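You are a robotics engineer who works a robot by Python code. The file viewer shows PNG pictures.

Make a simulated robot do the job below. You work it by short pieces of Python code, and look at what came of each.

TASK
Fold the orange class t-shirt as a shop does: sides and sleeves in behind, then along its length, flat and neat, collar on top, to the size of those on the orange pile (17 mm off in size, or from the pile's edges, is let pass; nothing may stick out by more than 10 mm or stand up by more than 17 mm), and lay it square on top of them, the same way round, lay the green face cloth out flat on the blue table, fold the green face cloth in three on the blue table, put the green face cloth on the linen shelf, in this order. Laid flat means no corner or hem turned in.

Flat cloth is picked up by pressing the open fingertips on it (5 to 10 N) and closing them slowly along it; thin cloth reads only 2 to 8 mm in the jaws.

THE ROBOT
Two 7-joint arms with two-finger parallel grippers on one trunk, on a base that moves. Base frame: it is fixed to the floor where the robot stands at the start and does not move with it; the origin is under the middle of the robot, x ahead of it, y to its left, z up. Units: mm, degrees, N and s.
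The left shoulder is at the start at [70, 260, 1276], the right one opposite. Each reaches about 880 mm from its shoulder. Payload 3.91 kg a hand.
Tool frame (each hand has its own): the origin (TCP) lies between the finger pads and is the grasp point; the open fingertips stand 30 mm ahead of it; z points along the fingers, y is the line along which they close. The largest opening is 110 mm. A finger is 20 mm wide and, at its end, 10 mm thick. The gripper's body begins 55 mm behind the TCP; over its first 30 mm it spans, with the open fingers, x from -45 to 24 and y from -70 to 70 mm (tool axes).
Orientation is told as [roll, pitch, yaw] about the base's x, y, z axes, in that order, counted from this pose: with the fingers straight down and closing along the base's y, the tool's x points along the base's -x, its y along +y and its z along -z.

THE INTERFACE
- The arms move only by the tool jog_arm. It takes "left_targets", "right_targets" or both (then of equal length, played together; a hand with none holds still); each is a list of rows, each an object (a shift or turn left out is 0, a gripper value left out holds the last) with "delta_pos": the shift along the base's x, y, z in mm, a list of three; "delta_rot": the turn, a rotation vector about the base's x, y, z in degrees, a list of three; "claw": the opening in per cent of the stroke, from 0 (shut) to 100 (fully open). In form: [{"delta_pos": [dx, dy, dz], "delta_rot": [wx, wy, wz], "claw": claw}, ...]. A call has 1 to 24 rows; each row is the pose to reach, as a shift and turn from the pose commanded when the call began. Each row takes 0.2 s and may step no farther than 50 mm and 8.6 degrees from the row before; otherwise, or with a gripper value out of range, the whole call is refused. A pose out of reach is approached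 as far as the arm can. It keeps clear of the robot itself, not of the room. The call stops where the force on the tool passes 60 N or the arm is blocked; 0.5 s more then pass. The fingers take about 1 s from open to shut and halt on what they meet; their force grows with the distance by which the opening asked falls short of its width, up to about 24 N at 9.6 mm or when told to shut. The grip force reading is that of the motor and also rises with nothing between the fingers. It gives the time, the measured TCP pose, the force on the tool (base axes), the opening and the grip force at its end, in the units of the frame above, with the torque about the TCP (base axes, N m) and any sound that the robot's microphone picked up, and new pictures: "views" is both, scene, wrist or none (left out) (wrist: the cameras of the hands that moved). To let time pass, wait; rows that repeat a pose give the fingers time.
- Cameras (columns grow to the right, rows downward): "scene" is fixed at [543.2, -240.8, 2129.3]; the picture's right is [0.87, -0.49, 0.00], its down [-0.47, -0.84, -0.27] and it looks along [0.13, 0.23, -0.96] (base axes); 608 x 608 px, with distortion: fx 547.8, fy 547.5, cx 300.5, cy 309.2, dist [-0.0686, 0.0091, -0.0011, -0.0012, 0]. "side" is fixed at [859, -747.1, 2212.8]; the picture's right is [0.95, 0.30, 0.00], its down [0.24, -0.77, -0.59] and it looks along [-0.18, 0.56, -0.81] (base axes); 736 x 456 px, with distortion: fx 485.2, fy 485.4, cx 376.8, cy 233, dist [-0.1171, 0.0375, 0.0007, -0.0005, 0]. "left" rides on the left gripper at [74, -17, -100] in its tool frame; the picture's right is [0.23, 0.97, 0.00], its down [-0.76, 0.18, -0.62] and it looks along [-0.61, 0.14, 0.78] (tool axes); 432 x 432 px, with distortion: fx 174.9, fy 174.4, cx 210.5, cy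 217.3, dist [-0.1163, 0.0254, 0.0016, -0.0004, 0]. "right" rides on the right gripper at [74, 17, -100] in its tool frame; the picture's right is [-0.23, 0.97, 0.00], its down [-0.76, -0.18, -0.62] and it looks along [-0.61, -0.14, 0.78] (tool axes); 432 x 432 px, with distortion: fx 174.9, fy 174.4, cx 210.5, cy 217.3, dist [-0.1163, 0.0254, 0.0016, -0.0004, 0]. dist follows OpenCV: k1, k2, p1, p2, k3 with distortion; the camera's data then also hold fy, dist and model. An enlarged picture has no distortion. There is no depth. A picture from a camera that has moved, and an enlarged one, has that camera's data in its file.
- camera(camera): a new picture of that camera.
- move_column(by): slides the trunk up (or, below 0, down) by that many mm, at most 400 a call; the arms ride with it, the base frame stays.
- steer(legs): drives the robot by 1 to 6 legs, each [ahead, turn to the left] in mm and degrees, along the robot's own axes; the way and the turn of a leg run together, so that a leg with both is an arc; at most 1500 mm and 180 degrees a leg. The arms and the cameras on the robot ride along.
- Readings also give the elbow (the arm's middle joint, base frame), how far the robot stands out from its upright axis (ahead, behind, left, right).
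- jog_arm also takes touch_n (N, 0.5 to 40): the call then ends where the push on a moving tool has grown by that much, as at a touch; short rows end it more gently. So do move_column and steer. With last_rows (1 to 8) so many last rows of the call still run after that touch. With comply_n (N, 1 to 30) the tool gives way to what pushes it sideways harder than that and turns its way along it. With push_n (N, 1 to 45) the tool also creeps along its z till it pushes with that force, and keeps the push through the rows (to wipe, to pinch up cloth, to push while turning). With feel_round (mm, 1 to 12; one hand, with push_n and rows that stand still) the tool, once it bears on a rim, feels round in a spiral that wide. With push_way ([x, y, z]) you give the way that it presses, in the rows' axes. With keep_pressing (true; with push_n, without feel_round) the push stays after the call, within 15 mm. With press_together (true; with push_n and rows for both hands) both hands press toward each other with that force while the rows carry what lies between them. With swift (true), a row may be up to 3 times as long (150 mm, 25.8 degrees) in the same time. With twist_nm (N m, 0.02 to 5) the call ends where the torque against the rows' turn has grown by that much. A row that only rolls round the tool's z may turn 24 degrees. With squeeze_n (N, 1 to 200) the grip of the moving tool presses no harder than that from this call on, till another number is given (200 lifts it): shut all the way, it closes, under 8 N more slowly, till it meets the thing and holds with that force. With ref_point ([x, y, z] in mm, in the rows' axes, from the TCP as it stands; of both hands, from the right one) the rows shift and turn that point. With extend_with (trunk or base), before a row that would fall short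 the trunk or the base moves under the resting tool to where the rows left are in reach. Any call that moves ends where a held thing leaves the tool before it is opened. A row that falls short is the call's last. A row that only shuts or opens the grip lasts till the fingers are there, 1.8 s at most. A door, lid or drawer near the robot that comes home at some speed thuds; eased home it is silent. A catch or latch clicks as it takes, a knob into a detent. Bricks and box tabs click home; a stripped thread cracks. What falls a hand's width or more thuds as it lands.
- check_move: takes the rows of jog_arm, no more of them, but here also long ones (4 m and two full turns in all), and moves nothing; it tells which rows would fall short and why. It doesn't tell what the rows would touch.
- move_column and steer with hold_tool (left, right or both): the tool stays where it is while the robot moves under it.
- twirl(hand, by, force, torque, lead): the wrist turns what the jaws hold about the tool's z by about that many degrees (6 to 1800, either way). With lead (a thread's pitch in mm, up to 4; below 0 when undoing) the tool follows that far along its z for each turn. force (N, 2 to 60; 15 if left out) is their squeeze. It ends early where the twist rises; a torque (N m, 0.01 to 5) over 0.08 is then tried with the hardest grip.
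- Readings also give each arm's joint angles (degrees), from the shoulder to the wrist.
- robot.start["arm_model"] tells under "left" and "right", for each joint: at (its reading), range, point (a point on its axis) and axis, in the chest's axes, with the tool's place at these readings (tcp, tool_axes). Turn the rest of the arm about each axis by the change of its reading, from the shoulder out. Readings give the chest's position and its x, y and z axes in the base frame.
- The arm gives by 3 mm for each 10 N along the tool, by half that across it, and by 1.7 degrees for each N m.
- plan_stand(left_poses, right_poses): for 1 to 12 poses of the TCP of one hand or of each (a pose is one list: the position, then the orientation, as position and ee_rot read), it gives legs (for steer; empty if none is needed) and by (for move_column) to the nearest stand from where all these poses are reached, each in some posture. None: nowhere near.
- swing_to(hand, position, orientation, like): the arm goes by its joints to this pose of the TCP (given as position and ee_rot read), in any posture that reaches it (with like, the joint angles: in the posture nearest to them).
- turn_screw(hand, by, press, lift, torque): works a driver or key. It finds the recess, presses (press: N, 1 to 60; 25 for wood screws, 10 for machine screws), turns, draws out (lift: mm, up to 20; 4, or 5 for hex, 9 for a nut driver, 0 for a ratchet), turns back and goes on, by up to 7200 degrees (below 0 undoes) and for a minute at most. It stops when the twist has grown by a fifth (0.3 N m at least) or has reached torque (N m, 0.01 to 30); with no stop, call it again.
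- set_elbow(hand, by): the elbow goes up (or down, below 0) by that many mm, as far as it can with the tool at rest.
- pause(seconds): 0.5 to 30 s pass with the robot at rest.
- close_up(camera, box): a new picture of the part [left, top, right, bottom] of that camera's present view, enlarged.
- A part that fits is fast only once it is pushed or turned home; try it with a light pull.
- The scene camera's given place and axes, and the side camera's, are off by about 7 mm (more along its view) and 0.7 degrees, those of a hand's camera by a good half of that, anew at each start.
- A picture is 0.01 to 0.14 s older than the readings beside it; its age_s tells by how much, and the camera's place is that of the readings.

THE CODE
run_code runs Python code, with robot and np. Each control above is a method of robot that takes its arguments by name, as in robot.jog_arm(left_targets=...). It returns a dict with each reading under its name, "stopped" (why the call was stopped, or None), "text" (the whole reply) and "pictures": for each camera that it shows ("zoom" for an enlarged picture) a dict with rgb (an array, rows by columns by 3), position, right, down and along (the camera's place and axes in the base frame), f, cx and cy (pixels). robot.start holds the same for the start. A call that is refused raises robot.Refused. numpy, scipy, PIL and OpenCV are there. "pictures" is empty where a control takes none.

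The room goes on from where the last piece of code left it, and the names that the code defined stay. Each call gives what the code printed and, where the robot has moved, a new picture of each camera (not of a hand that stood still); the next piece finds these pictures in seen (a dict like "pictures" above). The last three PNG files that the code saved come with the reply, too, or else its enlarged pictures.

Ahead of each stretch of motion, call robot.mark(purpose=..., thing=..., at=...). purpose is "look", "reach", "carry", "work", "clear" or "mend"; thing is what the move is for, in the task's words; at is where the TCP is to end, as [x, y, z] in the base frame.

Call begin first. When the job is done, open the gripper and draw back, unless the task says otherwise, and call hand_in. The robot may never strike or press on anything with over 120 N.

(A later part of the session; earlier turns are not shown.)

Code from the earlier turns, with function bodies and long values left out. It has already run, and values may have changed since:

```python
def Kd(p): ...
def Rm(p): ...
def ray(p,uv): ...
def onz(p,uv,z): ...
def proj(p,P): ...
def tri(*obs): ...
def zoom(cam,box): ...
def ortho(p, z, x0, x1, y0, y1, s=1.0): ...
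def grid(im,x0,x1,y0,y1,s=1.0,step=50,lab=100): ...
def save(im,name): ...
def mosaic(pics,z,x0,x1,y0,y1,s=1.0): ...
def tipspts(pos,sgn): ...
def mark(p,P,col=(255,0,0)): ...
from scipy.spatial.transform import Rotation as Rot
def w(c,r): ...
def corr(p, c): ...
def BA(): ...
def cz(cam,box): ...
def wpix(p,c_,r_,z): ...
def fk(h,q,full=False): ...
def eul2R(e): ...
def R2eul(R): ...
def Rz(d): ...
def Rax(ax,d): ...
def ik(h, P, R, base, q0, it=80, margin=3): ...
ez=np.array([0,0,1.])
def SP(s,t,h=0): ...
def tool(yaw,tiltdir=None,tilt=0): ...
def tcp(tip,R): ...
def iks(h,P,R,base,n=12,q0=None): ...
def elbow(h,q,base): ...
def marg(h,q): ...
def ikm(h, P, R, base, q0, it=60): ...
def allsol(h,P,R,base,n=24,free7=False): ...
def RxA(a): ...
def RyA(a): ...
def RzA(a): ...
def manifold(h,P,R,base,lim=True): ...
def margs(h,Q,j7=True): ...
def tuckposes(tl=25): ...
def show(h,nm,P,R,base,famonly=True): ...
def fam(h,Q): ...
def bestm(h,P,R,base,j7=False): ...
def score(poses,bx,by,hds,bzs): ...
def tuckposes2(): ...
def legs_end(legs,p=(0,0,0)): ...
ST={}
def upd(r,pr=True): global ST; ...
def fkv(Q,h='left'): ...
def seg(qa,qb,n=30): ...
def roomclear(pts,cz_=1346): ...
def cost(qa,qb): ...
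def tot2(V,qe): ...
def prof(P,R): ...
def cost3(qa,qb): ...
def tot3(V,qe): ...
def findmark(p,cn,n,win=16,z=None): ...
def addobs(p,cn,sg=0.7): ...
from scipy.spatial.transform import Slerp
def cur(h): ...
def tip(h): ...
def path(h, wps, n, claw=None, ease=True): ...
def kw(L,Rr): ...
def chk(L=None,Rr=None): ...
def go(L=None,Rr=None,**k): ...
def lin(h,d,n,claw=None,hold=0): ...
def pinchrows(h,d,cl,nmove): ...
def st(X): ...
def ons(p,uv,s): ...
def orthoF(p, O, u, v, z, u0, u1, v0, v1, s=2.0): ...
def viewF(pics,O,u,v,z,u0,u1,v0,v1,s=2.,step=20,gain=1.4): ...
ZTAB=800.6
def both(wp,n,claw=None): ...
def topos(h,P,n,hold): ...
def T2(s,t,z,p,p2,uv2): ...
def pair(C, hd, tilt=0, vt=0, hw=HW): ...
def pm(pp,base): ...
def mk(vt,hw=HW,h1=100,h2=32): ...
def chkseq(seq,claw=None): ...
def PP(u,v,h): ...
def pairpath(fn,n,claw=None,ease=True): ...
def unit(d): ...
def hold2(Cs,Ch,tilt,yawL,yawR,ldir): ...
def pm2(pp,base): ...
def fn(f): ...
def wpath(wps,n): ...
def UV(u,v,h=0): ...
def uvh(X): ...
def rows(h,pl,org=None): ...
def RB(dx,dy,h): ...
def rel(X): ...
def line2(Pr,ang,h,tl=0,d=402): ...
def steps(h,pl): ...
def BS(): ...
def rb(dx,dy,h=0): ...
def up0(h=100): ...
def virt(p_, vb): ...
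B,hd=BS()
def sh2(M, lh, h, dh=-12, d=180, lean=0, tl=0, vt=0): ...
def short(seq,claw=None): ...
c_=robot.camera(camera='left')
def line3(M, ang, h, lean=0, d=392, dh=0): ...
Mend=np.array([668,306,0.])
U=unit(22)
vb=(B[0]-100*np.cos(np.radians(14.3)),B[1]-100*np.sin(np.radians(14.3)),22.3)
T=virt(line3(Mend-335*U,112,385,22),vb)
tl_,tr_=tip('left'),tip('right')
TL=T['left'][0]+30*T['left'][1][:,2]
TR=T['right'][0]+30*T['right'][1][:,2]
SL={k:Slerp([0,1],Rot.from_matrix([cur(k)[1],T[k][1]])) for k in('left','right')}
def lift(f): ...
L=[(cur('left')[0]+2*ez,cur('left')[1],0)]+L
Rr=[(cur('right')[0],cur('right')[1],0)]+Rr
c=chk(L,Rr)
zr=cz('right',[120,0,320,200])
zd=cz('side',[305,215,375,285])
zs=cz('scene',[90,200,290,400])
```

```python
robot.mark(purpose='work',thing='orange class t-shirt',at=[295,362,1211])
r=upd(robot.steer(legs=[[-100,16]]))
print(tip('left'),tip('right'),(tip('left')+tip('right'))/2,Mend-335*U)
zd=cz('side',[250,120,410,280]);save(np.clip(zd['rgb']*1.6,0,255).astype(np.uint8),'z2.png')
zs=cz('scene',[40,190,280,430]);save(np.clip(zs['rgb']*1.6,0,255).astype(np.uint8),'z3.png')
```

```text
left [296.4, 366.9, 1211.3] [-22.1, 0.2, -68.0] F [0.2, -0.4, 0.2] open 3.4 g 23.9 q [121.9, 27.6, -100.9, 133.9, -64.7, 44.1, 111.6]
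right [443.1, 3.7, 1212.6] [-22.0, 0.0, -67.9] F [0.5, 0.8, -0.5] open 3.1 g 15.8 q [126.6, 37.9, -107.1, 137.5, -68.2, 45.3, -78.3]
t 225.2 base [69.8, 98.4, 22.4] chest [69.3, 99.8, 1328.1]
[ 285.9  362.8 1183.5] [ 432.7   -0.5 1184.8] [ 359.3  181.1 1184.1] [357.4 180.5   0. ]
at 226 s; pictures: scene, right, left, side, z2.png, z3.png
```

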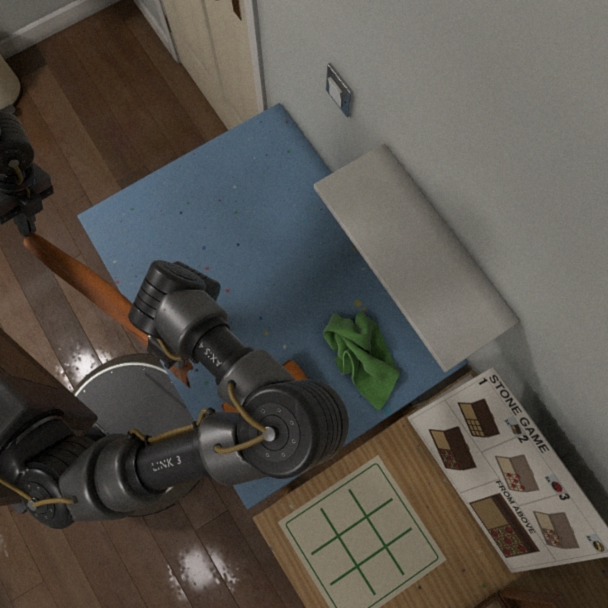

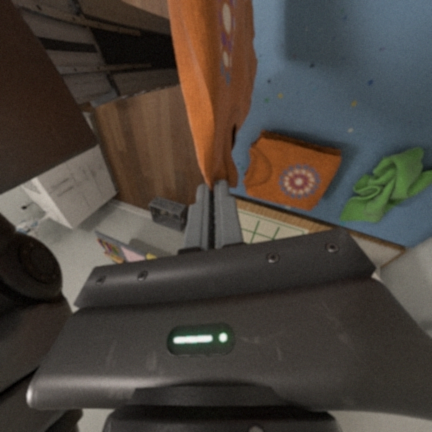

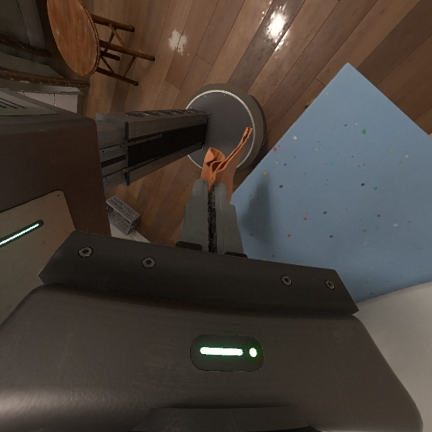

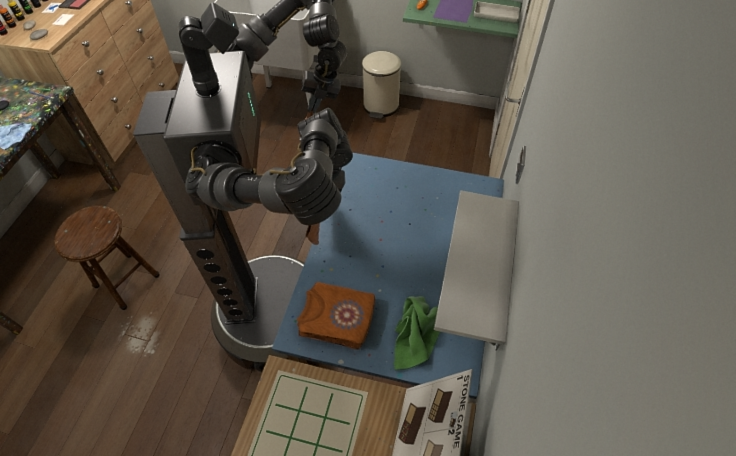

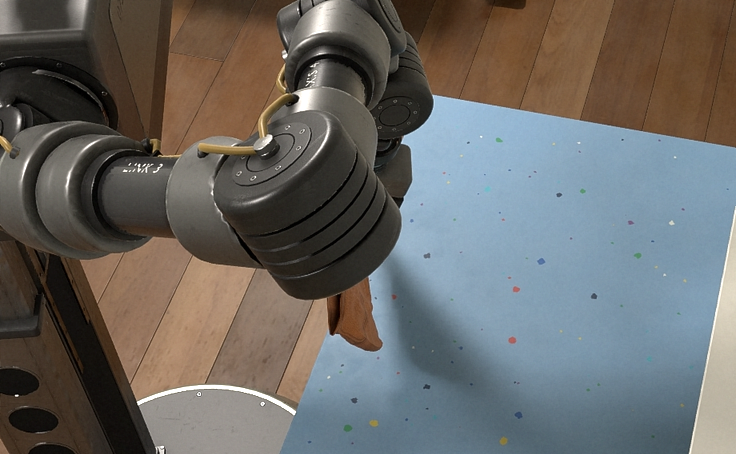

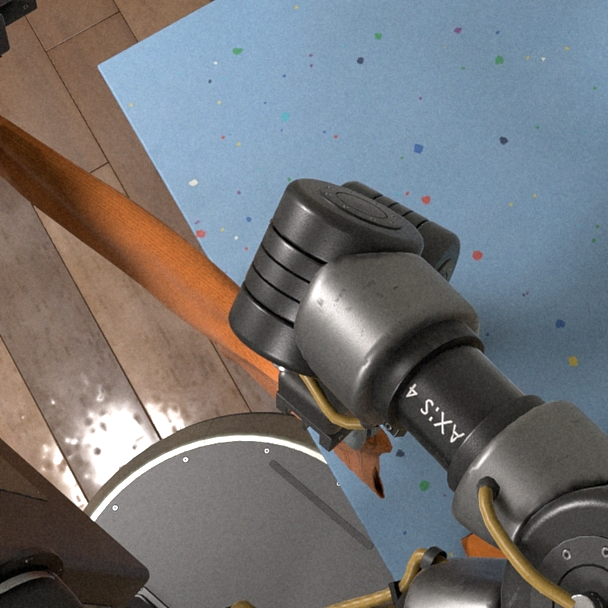

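```python
Mn=(tip('left')+tip('right'))/2;o0=(Mn-Mend)[:2]@U[:2];print(o0)
W=wpath([(o0,384),(o0-1,362),(o0+13,336),(-158,174),(10,13)],0)
def lay(f):
    o,h=W(f);g=np.clip((o-o0)/(10-o0),0,1)
    return line3(Mend+o*U,112,h,22-30*g**1.3,d=392+3*min(1,f*4))
L,Rr=pairpath(lay,24,0)
print(steps('left',L),steps('right',Rr));c=chk(L,Rr)
if 'every row' in c['text']:
    robot.mark(purpose='work',thing='orange class t-shirt',at=[float(x) for x in L[-1][0]])
    r=go(L,Rr,views='both')
    zs=cz('scene',[100,140,360,400]);zd=cz('side',[310,150,470,310])
    save(zd['rgb'],'zd.png');save(zs['rgb'],'zs.png')
```

```text
-333.0100547397993
(np.float64(23.4), np.float64(1.8)) (np.float64(23.4), np.float64(1.8))
every row is in reach
left [598.6, 491.1, 843.5] [8.0, 0.1, -67.9] F [-0.1, 0.2, 0.4] open 3.4 g 24.1 q [79.3, 5.4, -127.5, 52.5, -47.6, 6.4, 55.8]
right [746.5, 125.5, 843.4] [8.0, -0.1, -67.9] F [-0.1, 0.0, -0.1] open 3.1 g 15.4 q [79.6, 14.4, -125.9, 56.9, -46.5, 4.7, -129.5]
t 233.4 base [69.8, 98.4, 22.4] chest [68.8, 100.0, 1328.2]
at 233 s; pictures: scene, right, left, side, zd.png, zs.png
```

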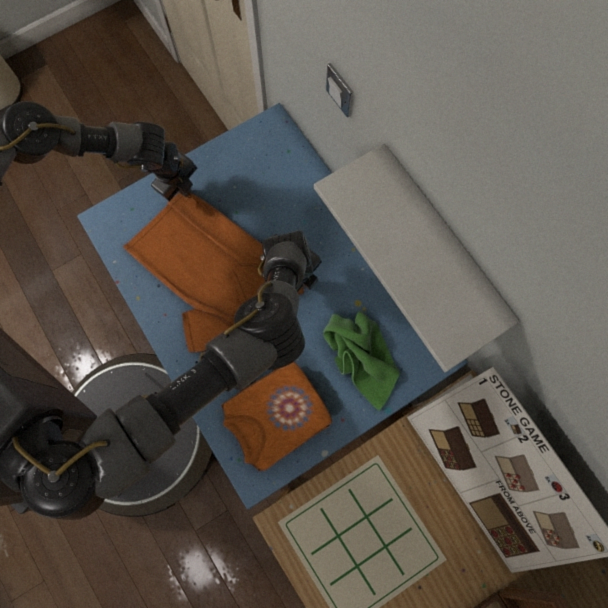

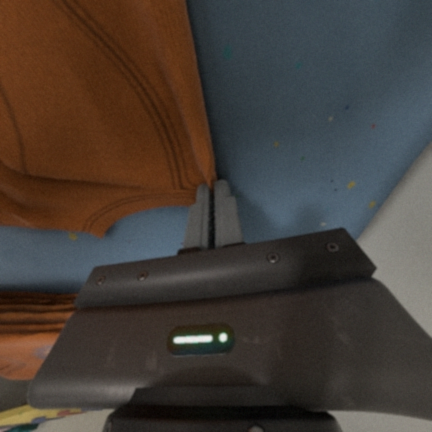

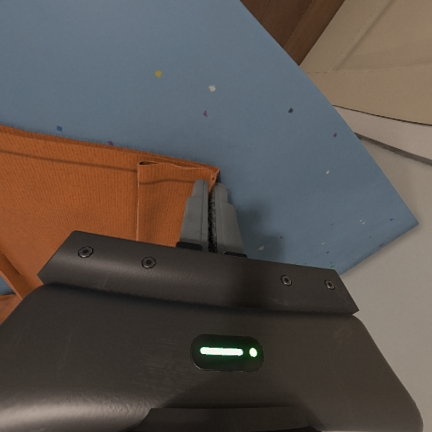

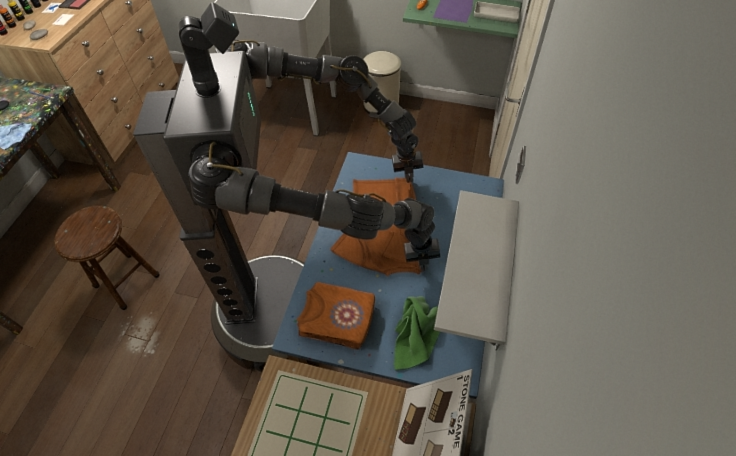

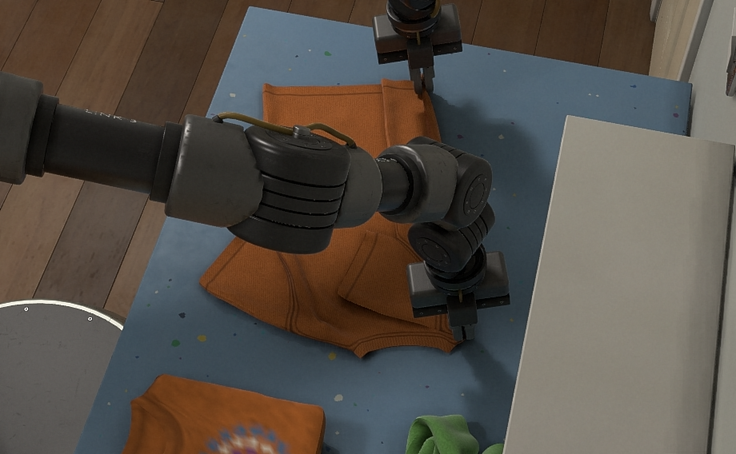

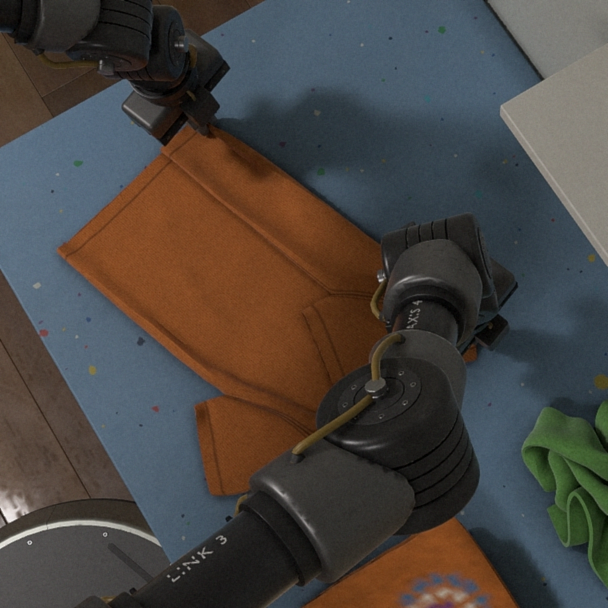

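```python
O1=Mend+10*U;V=unit(-68)
zs=cz('scene',[110,170,330,390]);zd=cz('side',[320,165,440,285])
save(viewF([zs],O1,U,V,ZTAB+4,-380,60,-260,280,s=1.9,step=20),'o1.png')
save(viewF([zd],O1,U,V,ZTAB+4,-380,60,-260,280,s=1.9,step=20),'o2.png')
def uv1(P): d=np.array(P)-O1;return np.array([d[:2]@U[:2],d[:2]@V[:2],P[2]-ZTAB]).round(1)
def P1(a,b,h=0): return O1+a*U+b*V+np.array([0,0,ZTAB+h])
print(uv1(tip('left')),uv1(tip('right')))
```

```text
[  -0.8 -197.7   13.2] [ -0.7 196.8  13.1]
at 233 s; pictures: o1.png, o2.png
```

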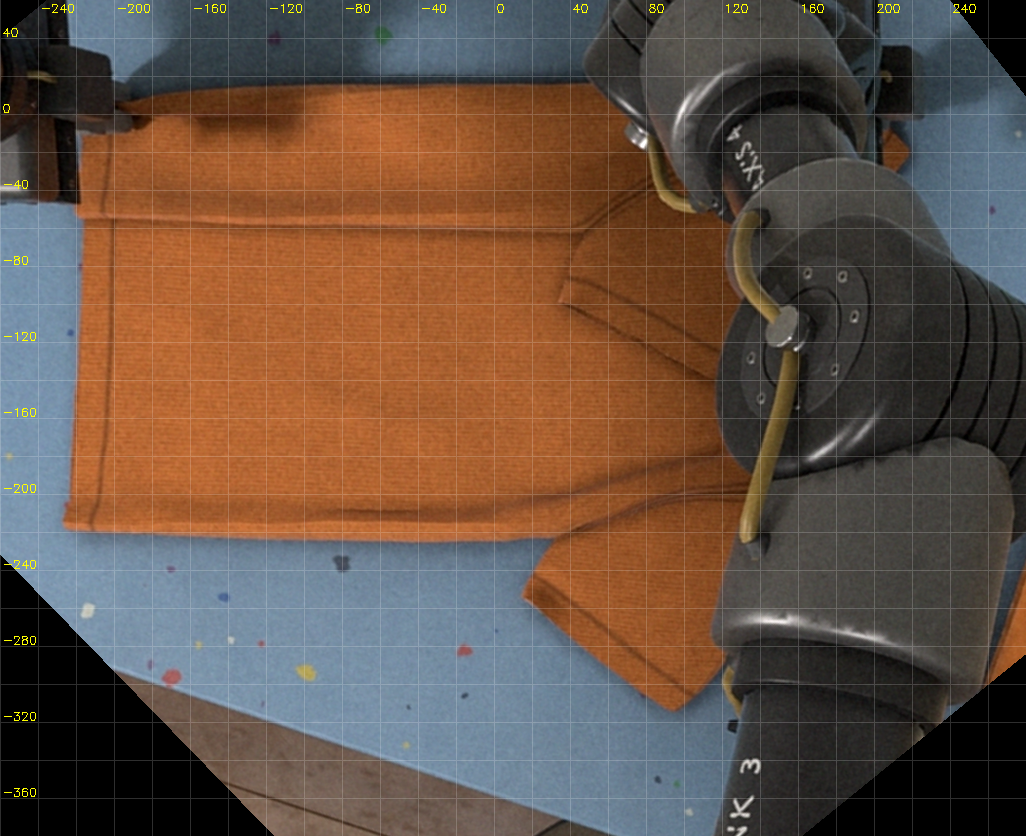

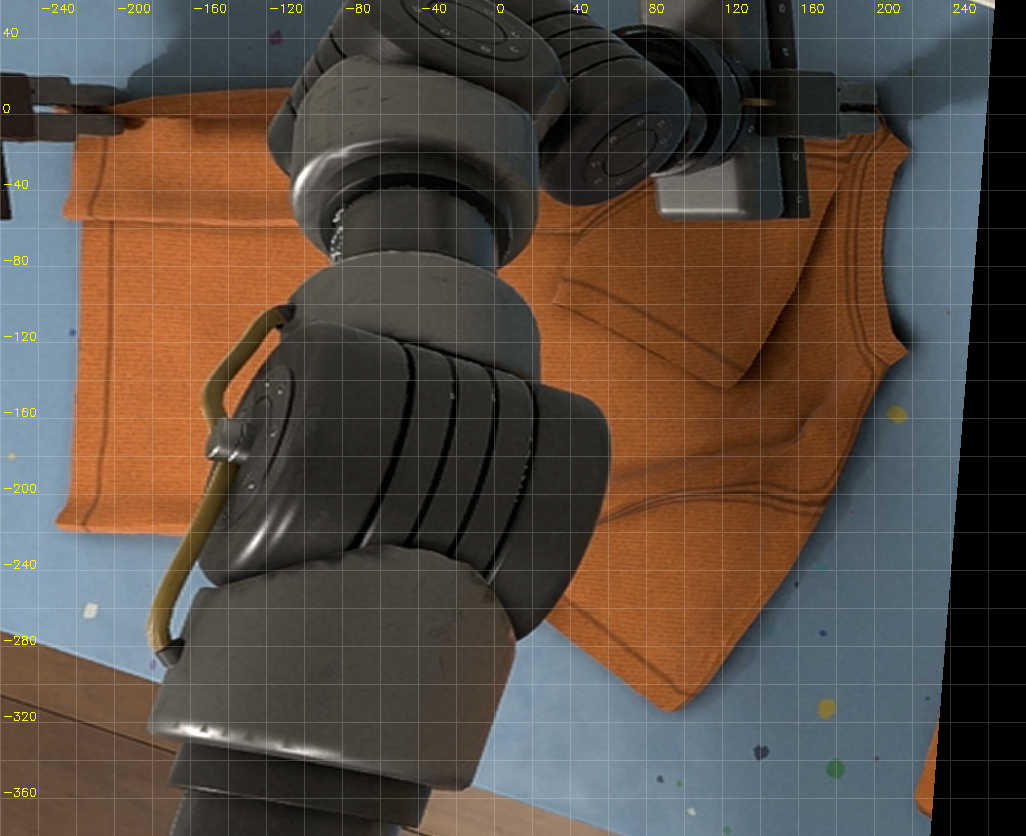

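```python
Rv=tool(292)
def relgo(h,G,claw,n=14,Rg=Rv):
    P,R=cur(h)
    pre=[(P+7*U+1*ez,R,12),(P+13*U+6*ez,R,22),(P+14*U+22*ez,R,claw)]
    mid=(P+tcp(G,Rg))/2
    org=ST[h+'_position']
    ST[h+'_position']=list(pre[-1][0])
    pl=path(h,[(P+np.array([0,0,48])-25*U,R),(tcp(G+40*U+38*ez,Rg),Rg),(tcp(G,Rg),Rg)],n,[claw]*n)
    ST[h+'_position']=org
    return pre+pl
L=relgo('left',P1(-202,-209,17),25);Rr=relgo('right',P1(-292,93,17),28)
print(steps('left',L),steps('right',Rr));c=chk(L,Rr)
if 'every row' in c['text']:
    robot.mark(purpose='reach',thing='orange class t-shirt',at=[float(x) for x in Rr[-1][0]])
    r=go(L,Rr,views='both')
    zs=cz('scene',[110,170,330,390]);zd=cz('side',[320,165,440,285])
    save(viewF([zs],O1,U,V,ZTAB+4,-380,60,-260,280,s=1.9,step=20),'o1.png')
    save(viewF([zd],O1,U,V,ZTAB+4,-380,60,-260,280,s=1.9,step=20),'o2.png')
```

```text
(np.float64(20.3), np.float64(1.1)) (np.float64(30.7), np.float64(0.9))
every row is in reach
left [412.0, 427.8, 847.4] [0.2, 0.0, -68.0] F [0.0, 0.0, 0.4] open 27.7 g 0.2 q [80.6, 19.7, -124.0, 100.0, -54.5, -15.0, 78.1]
right [441.7, 114.3, 848.1] [0.0, -0.1, -68.1] F [0.6, 0.0, 0.2] open 30.8 g 0.0 q [76.2, 13.5, -122.6, 113.1, -61.2, -26.0, -82.8]
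t 237.2 base [69.8, 98.4, 22.4] chest [68.6, 99.8, 1327.5]
at 237 s; pictures: scene, right, left, side, o1.png, o2.png
```

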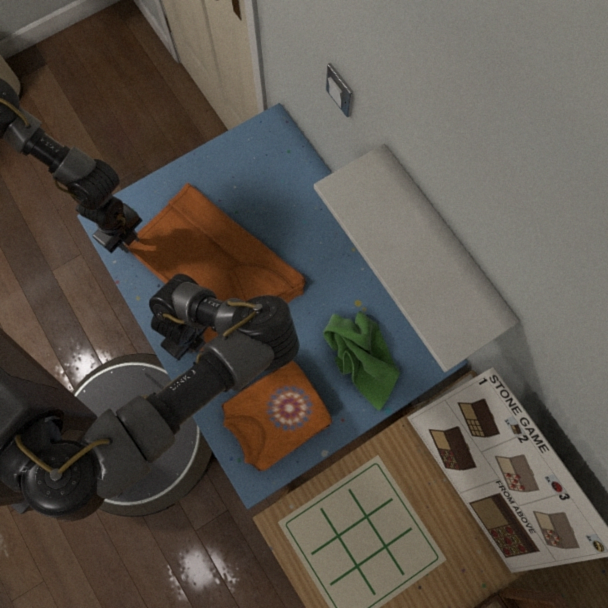

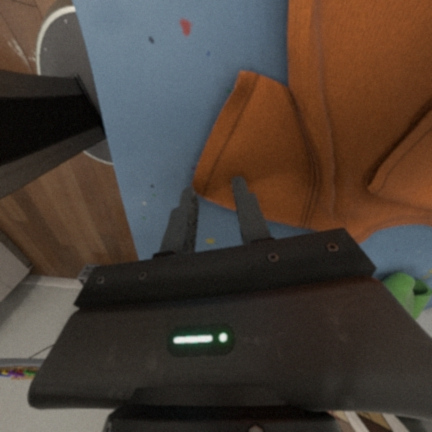

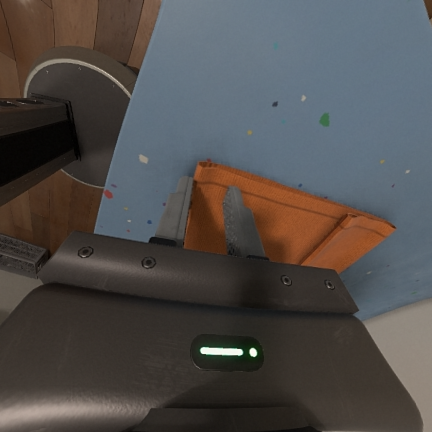

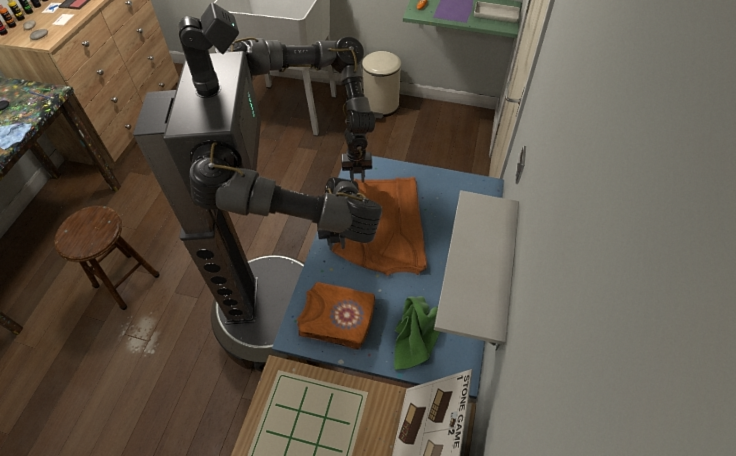

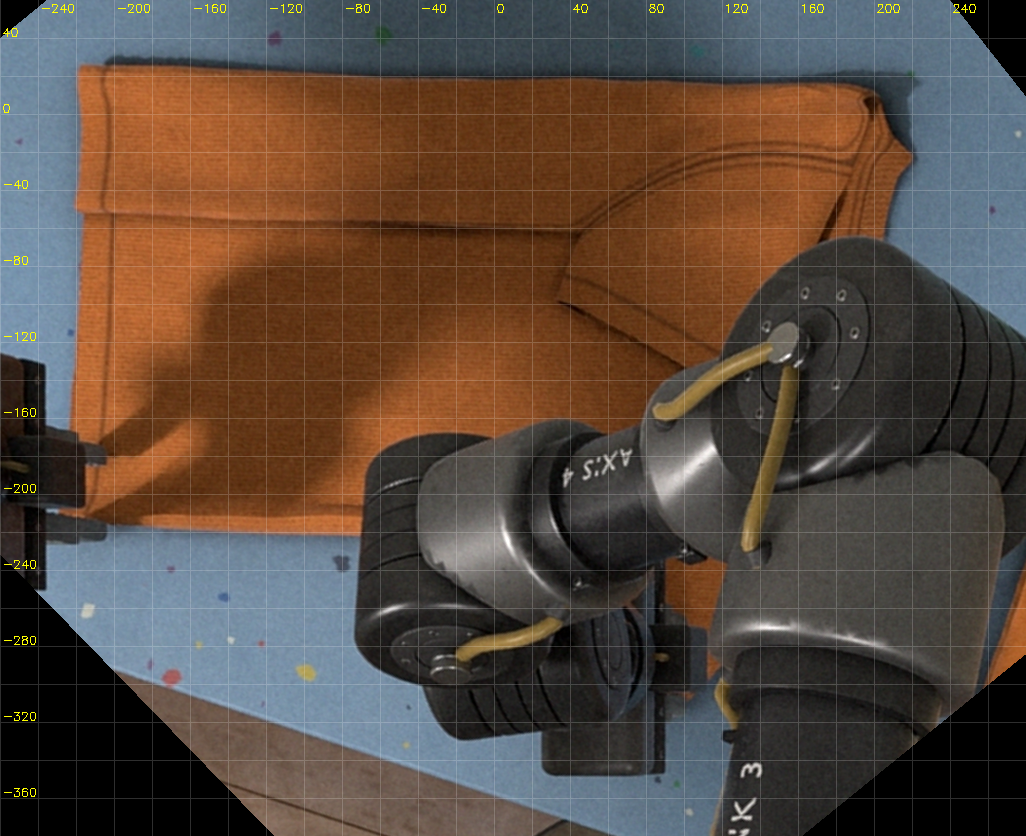

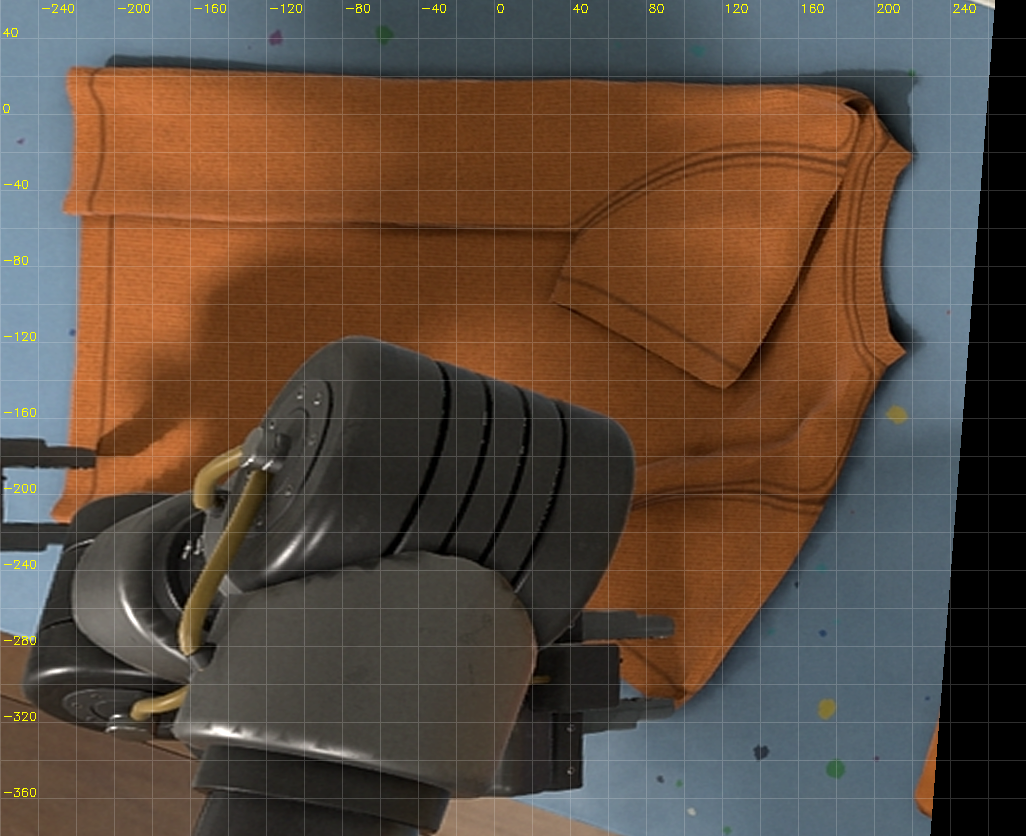

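```python
zl=cz('left',[160,130,260,230]);zr=cz('right',[160,130,260,230])
save(np.clip(zl['rgb']*1.5,0,255).astype(np.uint8),'z1.png')
il=viewF([zl],O1,U,V,ZTAB+4,-240,-160,-250,-170,s=6,step=10);ir=viewF([zr],O1,U,V,ZTAB+4,-330,-250,50,130,s=6,step=10)
save(np.hstack([il,ir]),'o1.png');print(uv1(tip('left')),uv1(tip('right')))
```

```text
[-201.6 -208.8   16.8] [-291.6   93.    17.5]
at 237 s; pictures: z1.png, o1.png
```

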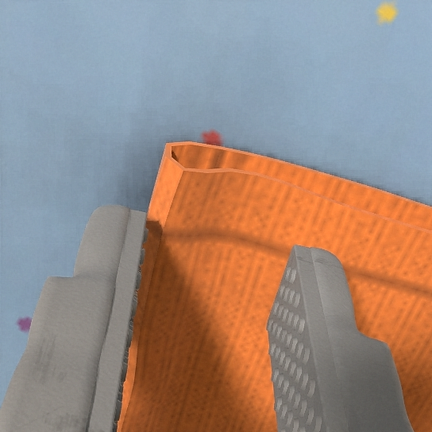

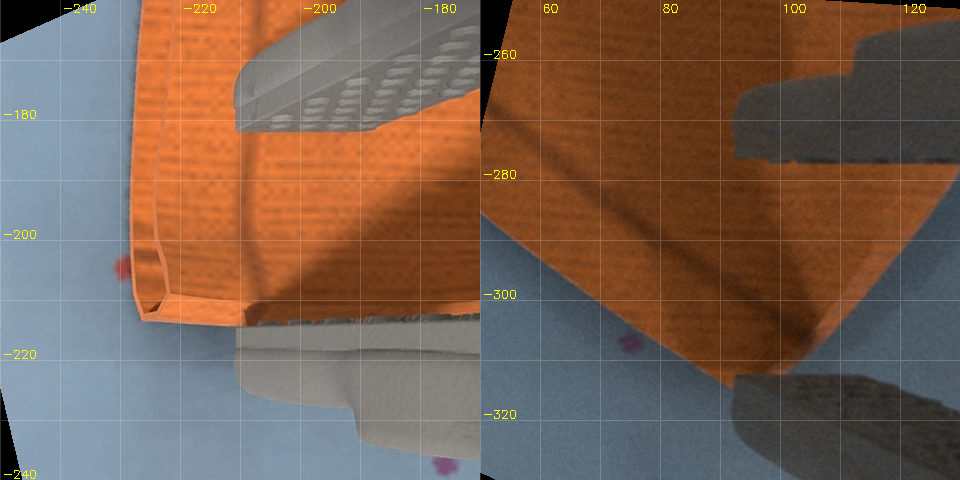

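```python
GL=tcp(P1(-194,-211,4.5),Rv);GR=tcp(P1(-290,94,4.5),Rv)
robot.mark(purpose='reach',thing='orange class t-shirt',at=[float(x) for x in GR])
def dn(h,G):
    P,R=cur(h);m=G.copy();m[2]=P[2]-4
    return [(m,Rv,None),((m+G)/2,Rv,None),(G,Rv,None)]
r=go(dn('left',GL),dn('right',GR))
r=go(lin('left',[0,0,-1.5],1,hold=1),lin('right',[0,0,-1.5],1,hold=1),push_n=6)
r=go(pinchrows('left',4*U,[21,17,13,9,5,0,0],5),pinchrows('right',4*U,[23,18,13,9,5,0,0],5),push_n=6,views='wrist')
zl=cz('left',[160,130,260,230]);zr=cz('right',[160,130,260,230])
save(np.clip(np.hstack([zl['rgb'],zr['rgb']])*1.5,0,255).astype(np.uint8),'z1.png');print(uv1(tip('left')),uv1(tip('right')))
```

```text
left [418.4, 433.3, 834.8] [-0.2, -0.3, -68.0] F [0.3, 0.3, 0.5] open 27.7 g 0.1 q [79.2, 19.7, -124.1, 96.5, -53.0, -13.8, 75.0]
right [443.5, 113.8, 834.6] [0.0, -0.1, -68.1] F [0.4, 0.0, 0.2] open 30.8 g 0.0 q [74.7, 13.7, -123.1, 110.8, -59.9, -26.4, -85.2]
t 238.2 base [69.8, 98.4, 22.4] chest [68.8, 99.7, 1327.5]
left [418.4, 433.3, 833.0] [-0.1, -0.3, -67.9] F [-0.1, 0.7, 6.9] open 27.7 g 0.1 q [78.9, 19.6, -124.1, 96.0, -52.9, -13.9, 74.8]
right [443.3, 113.8, 832.7] [0.2, 0.0, -68.2] F [1.2, 0.8, 6.9] open 30.8 g 0.0 q [74.4, 13.7, -123.2, 110.4, -59.6, -26.7, -85.7]
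t 238.8 base [69.8, 98.4, 22.4] chest [67.8, 99.5, 1327.8]
left [421.9, 433.8, 833.1] [-0.2, -0.2, -67.9] F [0.3, 0.7, 6.3] open 2.2 g 24.3 q [78.9, 19.3, -123.9, 95.3, -53.2, -13.4, 74.5]
right [447.0, 114.9, 832.7] [0.0, 0.1, -68.3] F [0.0, -0.7, 6.4] open 2.2 g 24.2 q [74.5, 14.0, -122.9, 109.8, -59.4, -26.1, -86.3]
t 242.0 base [69.8, 98.4, 22.4] chest [67.9, 99.5, 1327.5]
[-190.4 -210.6    2.5] [-286.5   94.3    2.1]
at 242 s; pictures: scene, right, left, side, z1.png
```

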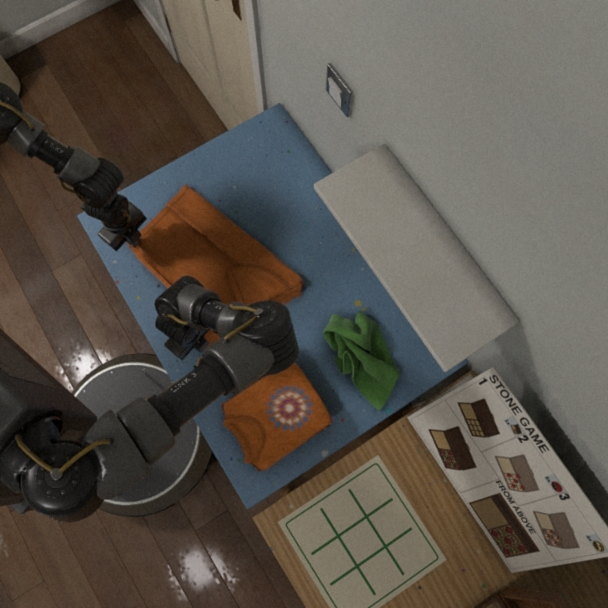

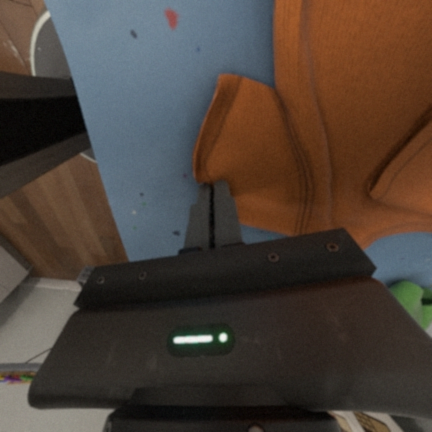

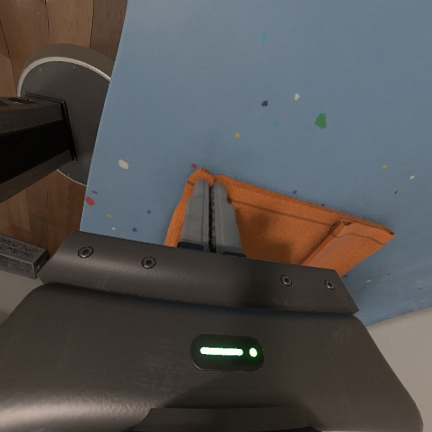

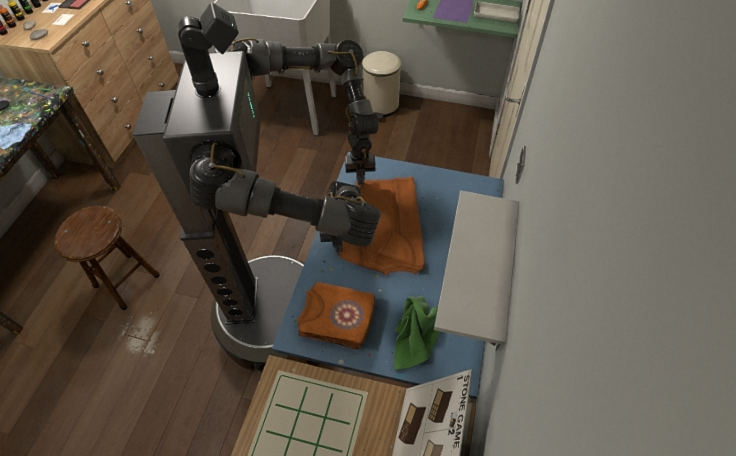

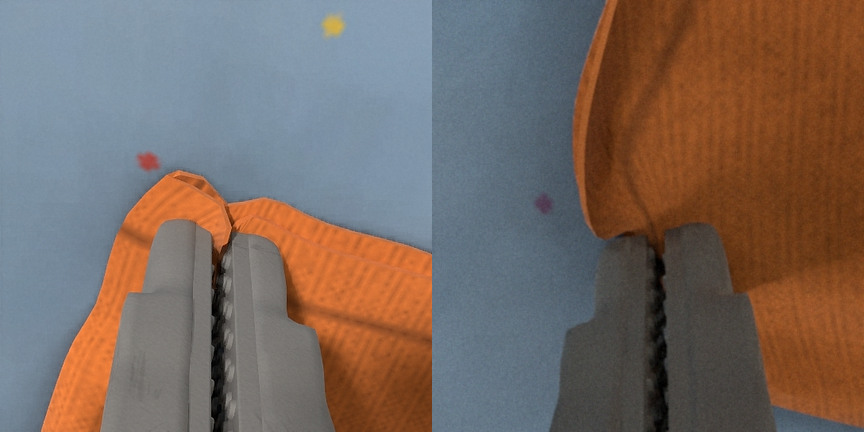

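```python
zl=cz('left',[185,155,235,205]);zr=cz('right',[185,155,235,205])
save(np.clip(np.hstack([zl['rgb'],zr['rgb']])*1.6,0,255).astype(np.uint8),'z1.png')
zs=cz('scene',[110,170,330,390])
save(viewF([zs],O1,U,V,ZTAB+4,-380,60,-260,280,s=1.9,step=20),'o1.png')
zl=cz('left',[130,130,290,290]);zr=cz('right',[150,0,400,250])
il=viewF([zl],O1,U,V,ZTAB+4,-240,-120,-250,-130,s=4,step=10);ir=viewF([zr],O1,U,V,ZTAB+4,-330,-90,-40,200,s=2,step=20)
save(np.hstack([il,ir]),'o2.png')
```

```text
at 242 s; pictures: z1.png, o1.png, o2.png
```

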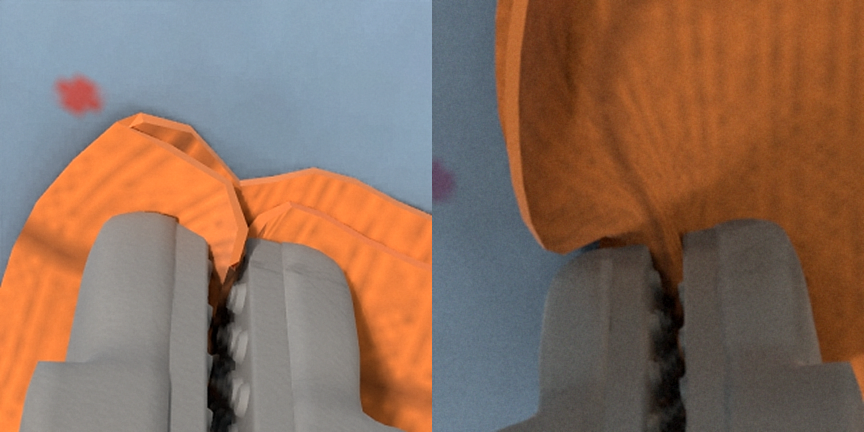

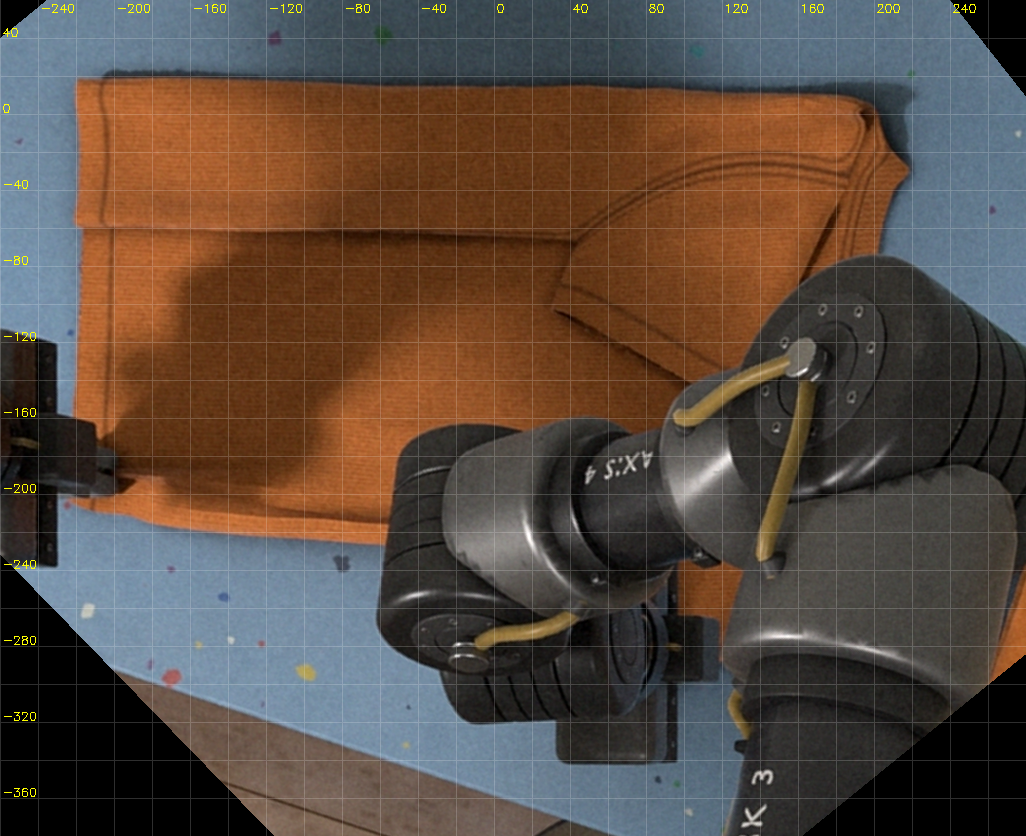

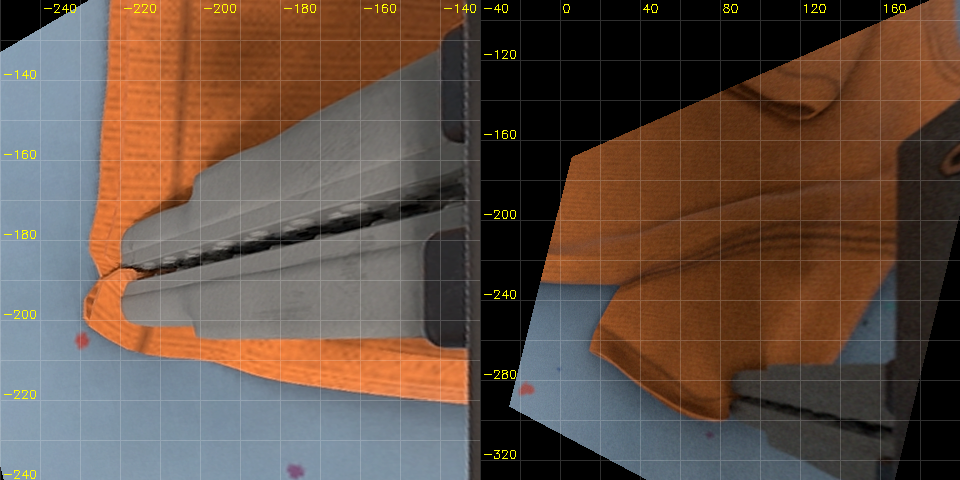

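```python
a0=uv1(tip('left'));b0=uv1(tip('right'))
WL=wpath([(a0[0],a0[1],a0[2]),(-180,-210.5,20),(-152,-210,42),(-128,-209,34),(-112,-208,24)],0)
WR=wpath([(b0[0],b0[1],b0[2]),(-235,96,64),(-165,99,116),(-100,102,80),(-52,104,34)],0)
def fold(f): return {'left':(tcp(P1(*WL(f)),Rv),Rv),'right':(tcp(P1(*WR(f)),Rv),Rv)}
L,Rr=pairpath(fold,18,0)
print([round(np.linalg.norm(a_[0]-b_[0])) for a_,b_ in zip(L,Rr)])
print(steps('left',L),steps('right',Rr));c=chk(L,Rr)
if 'every row' in c['text']:
    robot.mark(purpose='work',thing='orange class t-shirt',at=[float(x) for x in Rr[-1][0]])
    r=go(L,Rr,views='both')
    zs=cz('scene',[110,170,330,390]);zd=cz('side',[320,165,440,285])
    save(viewF([zs],O1,U,V,ZTAB+6,-260,60,-260,280,s=1.9,step=20),'o1.png')
    save(viewF([zd],O1,U,V,ZTAB+6,-260,60,-260,280,s=1.9,step=20),'o2.png')
    zl=cz('left',[130,120,290,280]);zr=cz('right',[60,20,340,300])
    save(np.clip(np.hstack([zl['rgb'],zr['rgb']])*1.5,0,255).astype(np.uint8),'z1.png')
```

```text
[319, 317, 316, 315, 315, 315, 315, 317, 318, 318, 317, 316, 316, 316, 316, 317, 317, 318]
(np.float64(6.8), np.float64(0.3)) (np.float64(21.0), np.float64(0.3))
every row is in reach
left [496.0, 461.2, 852.5] [-0.1, 0.0, -68.1] F [0.2, -0.1, 0.6] open 2.2 g 24.1 q [81.3, 15.6, -122.0, 79.7, -54.9, -2.4, 65.3]
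right [668.1, 194.2, 862.2] [0.0, 0.1, -67.7] F [0.2, 0.3, -0.2] open 2.2 g 24.0 q [80.9, 6.5, -121.8, 60.6, -56.7, 7.3, -121.2]
t 246.1 base [69.8, 98.4, 22.4] chest [68.7, 99.9, 1327.5]
at 246 s; pictures: scene, right, left, side, o1.png, o2.png, z1.png
```

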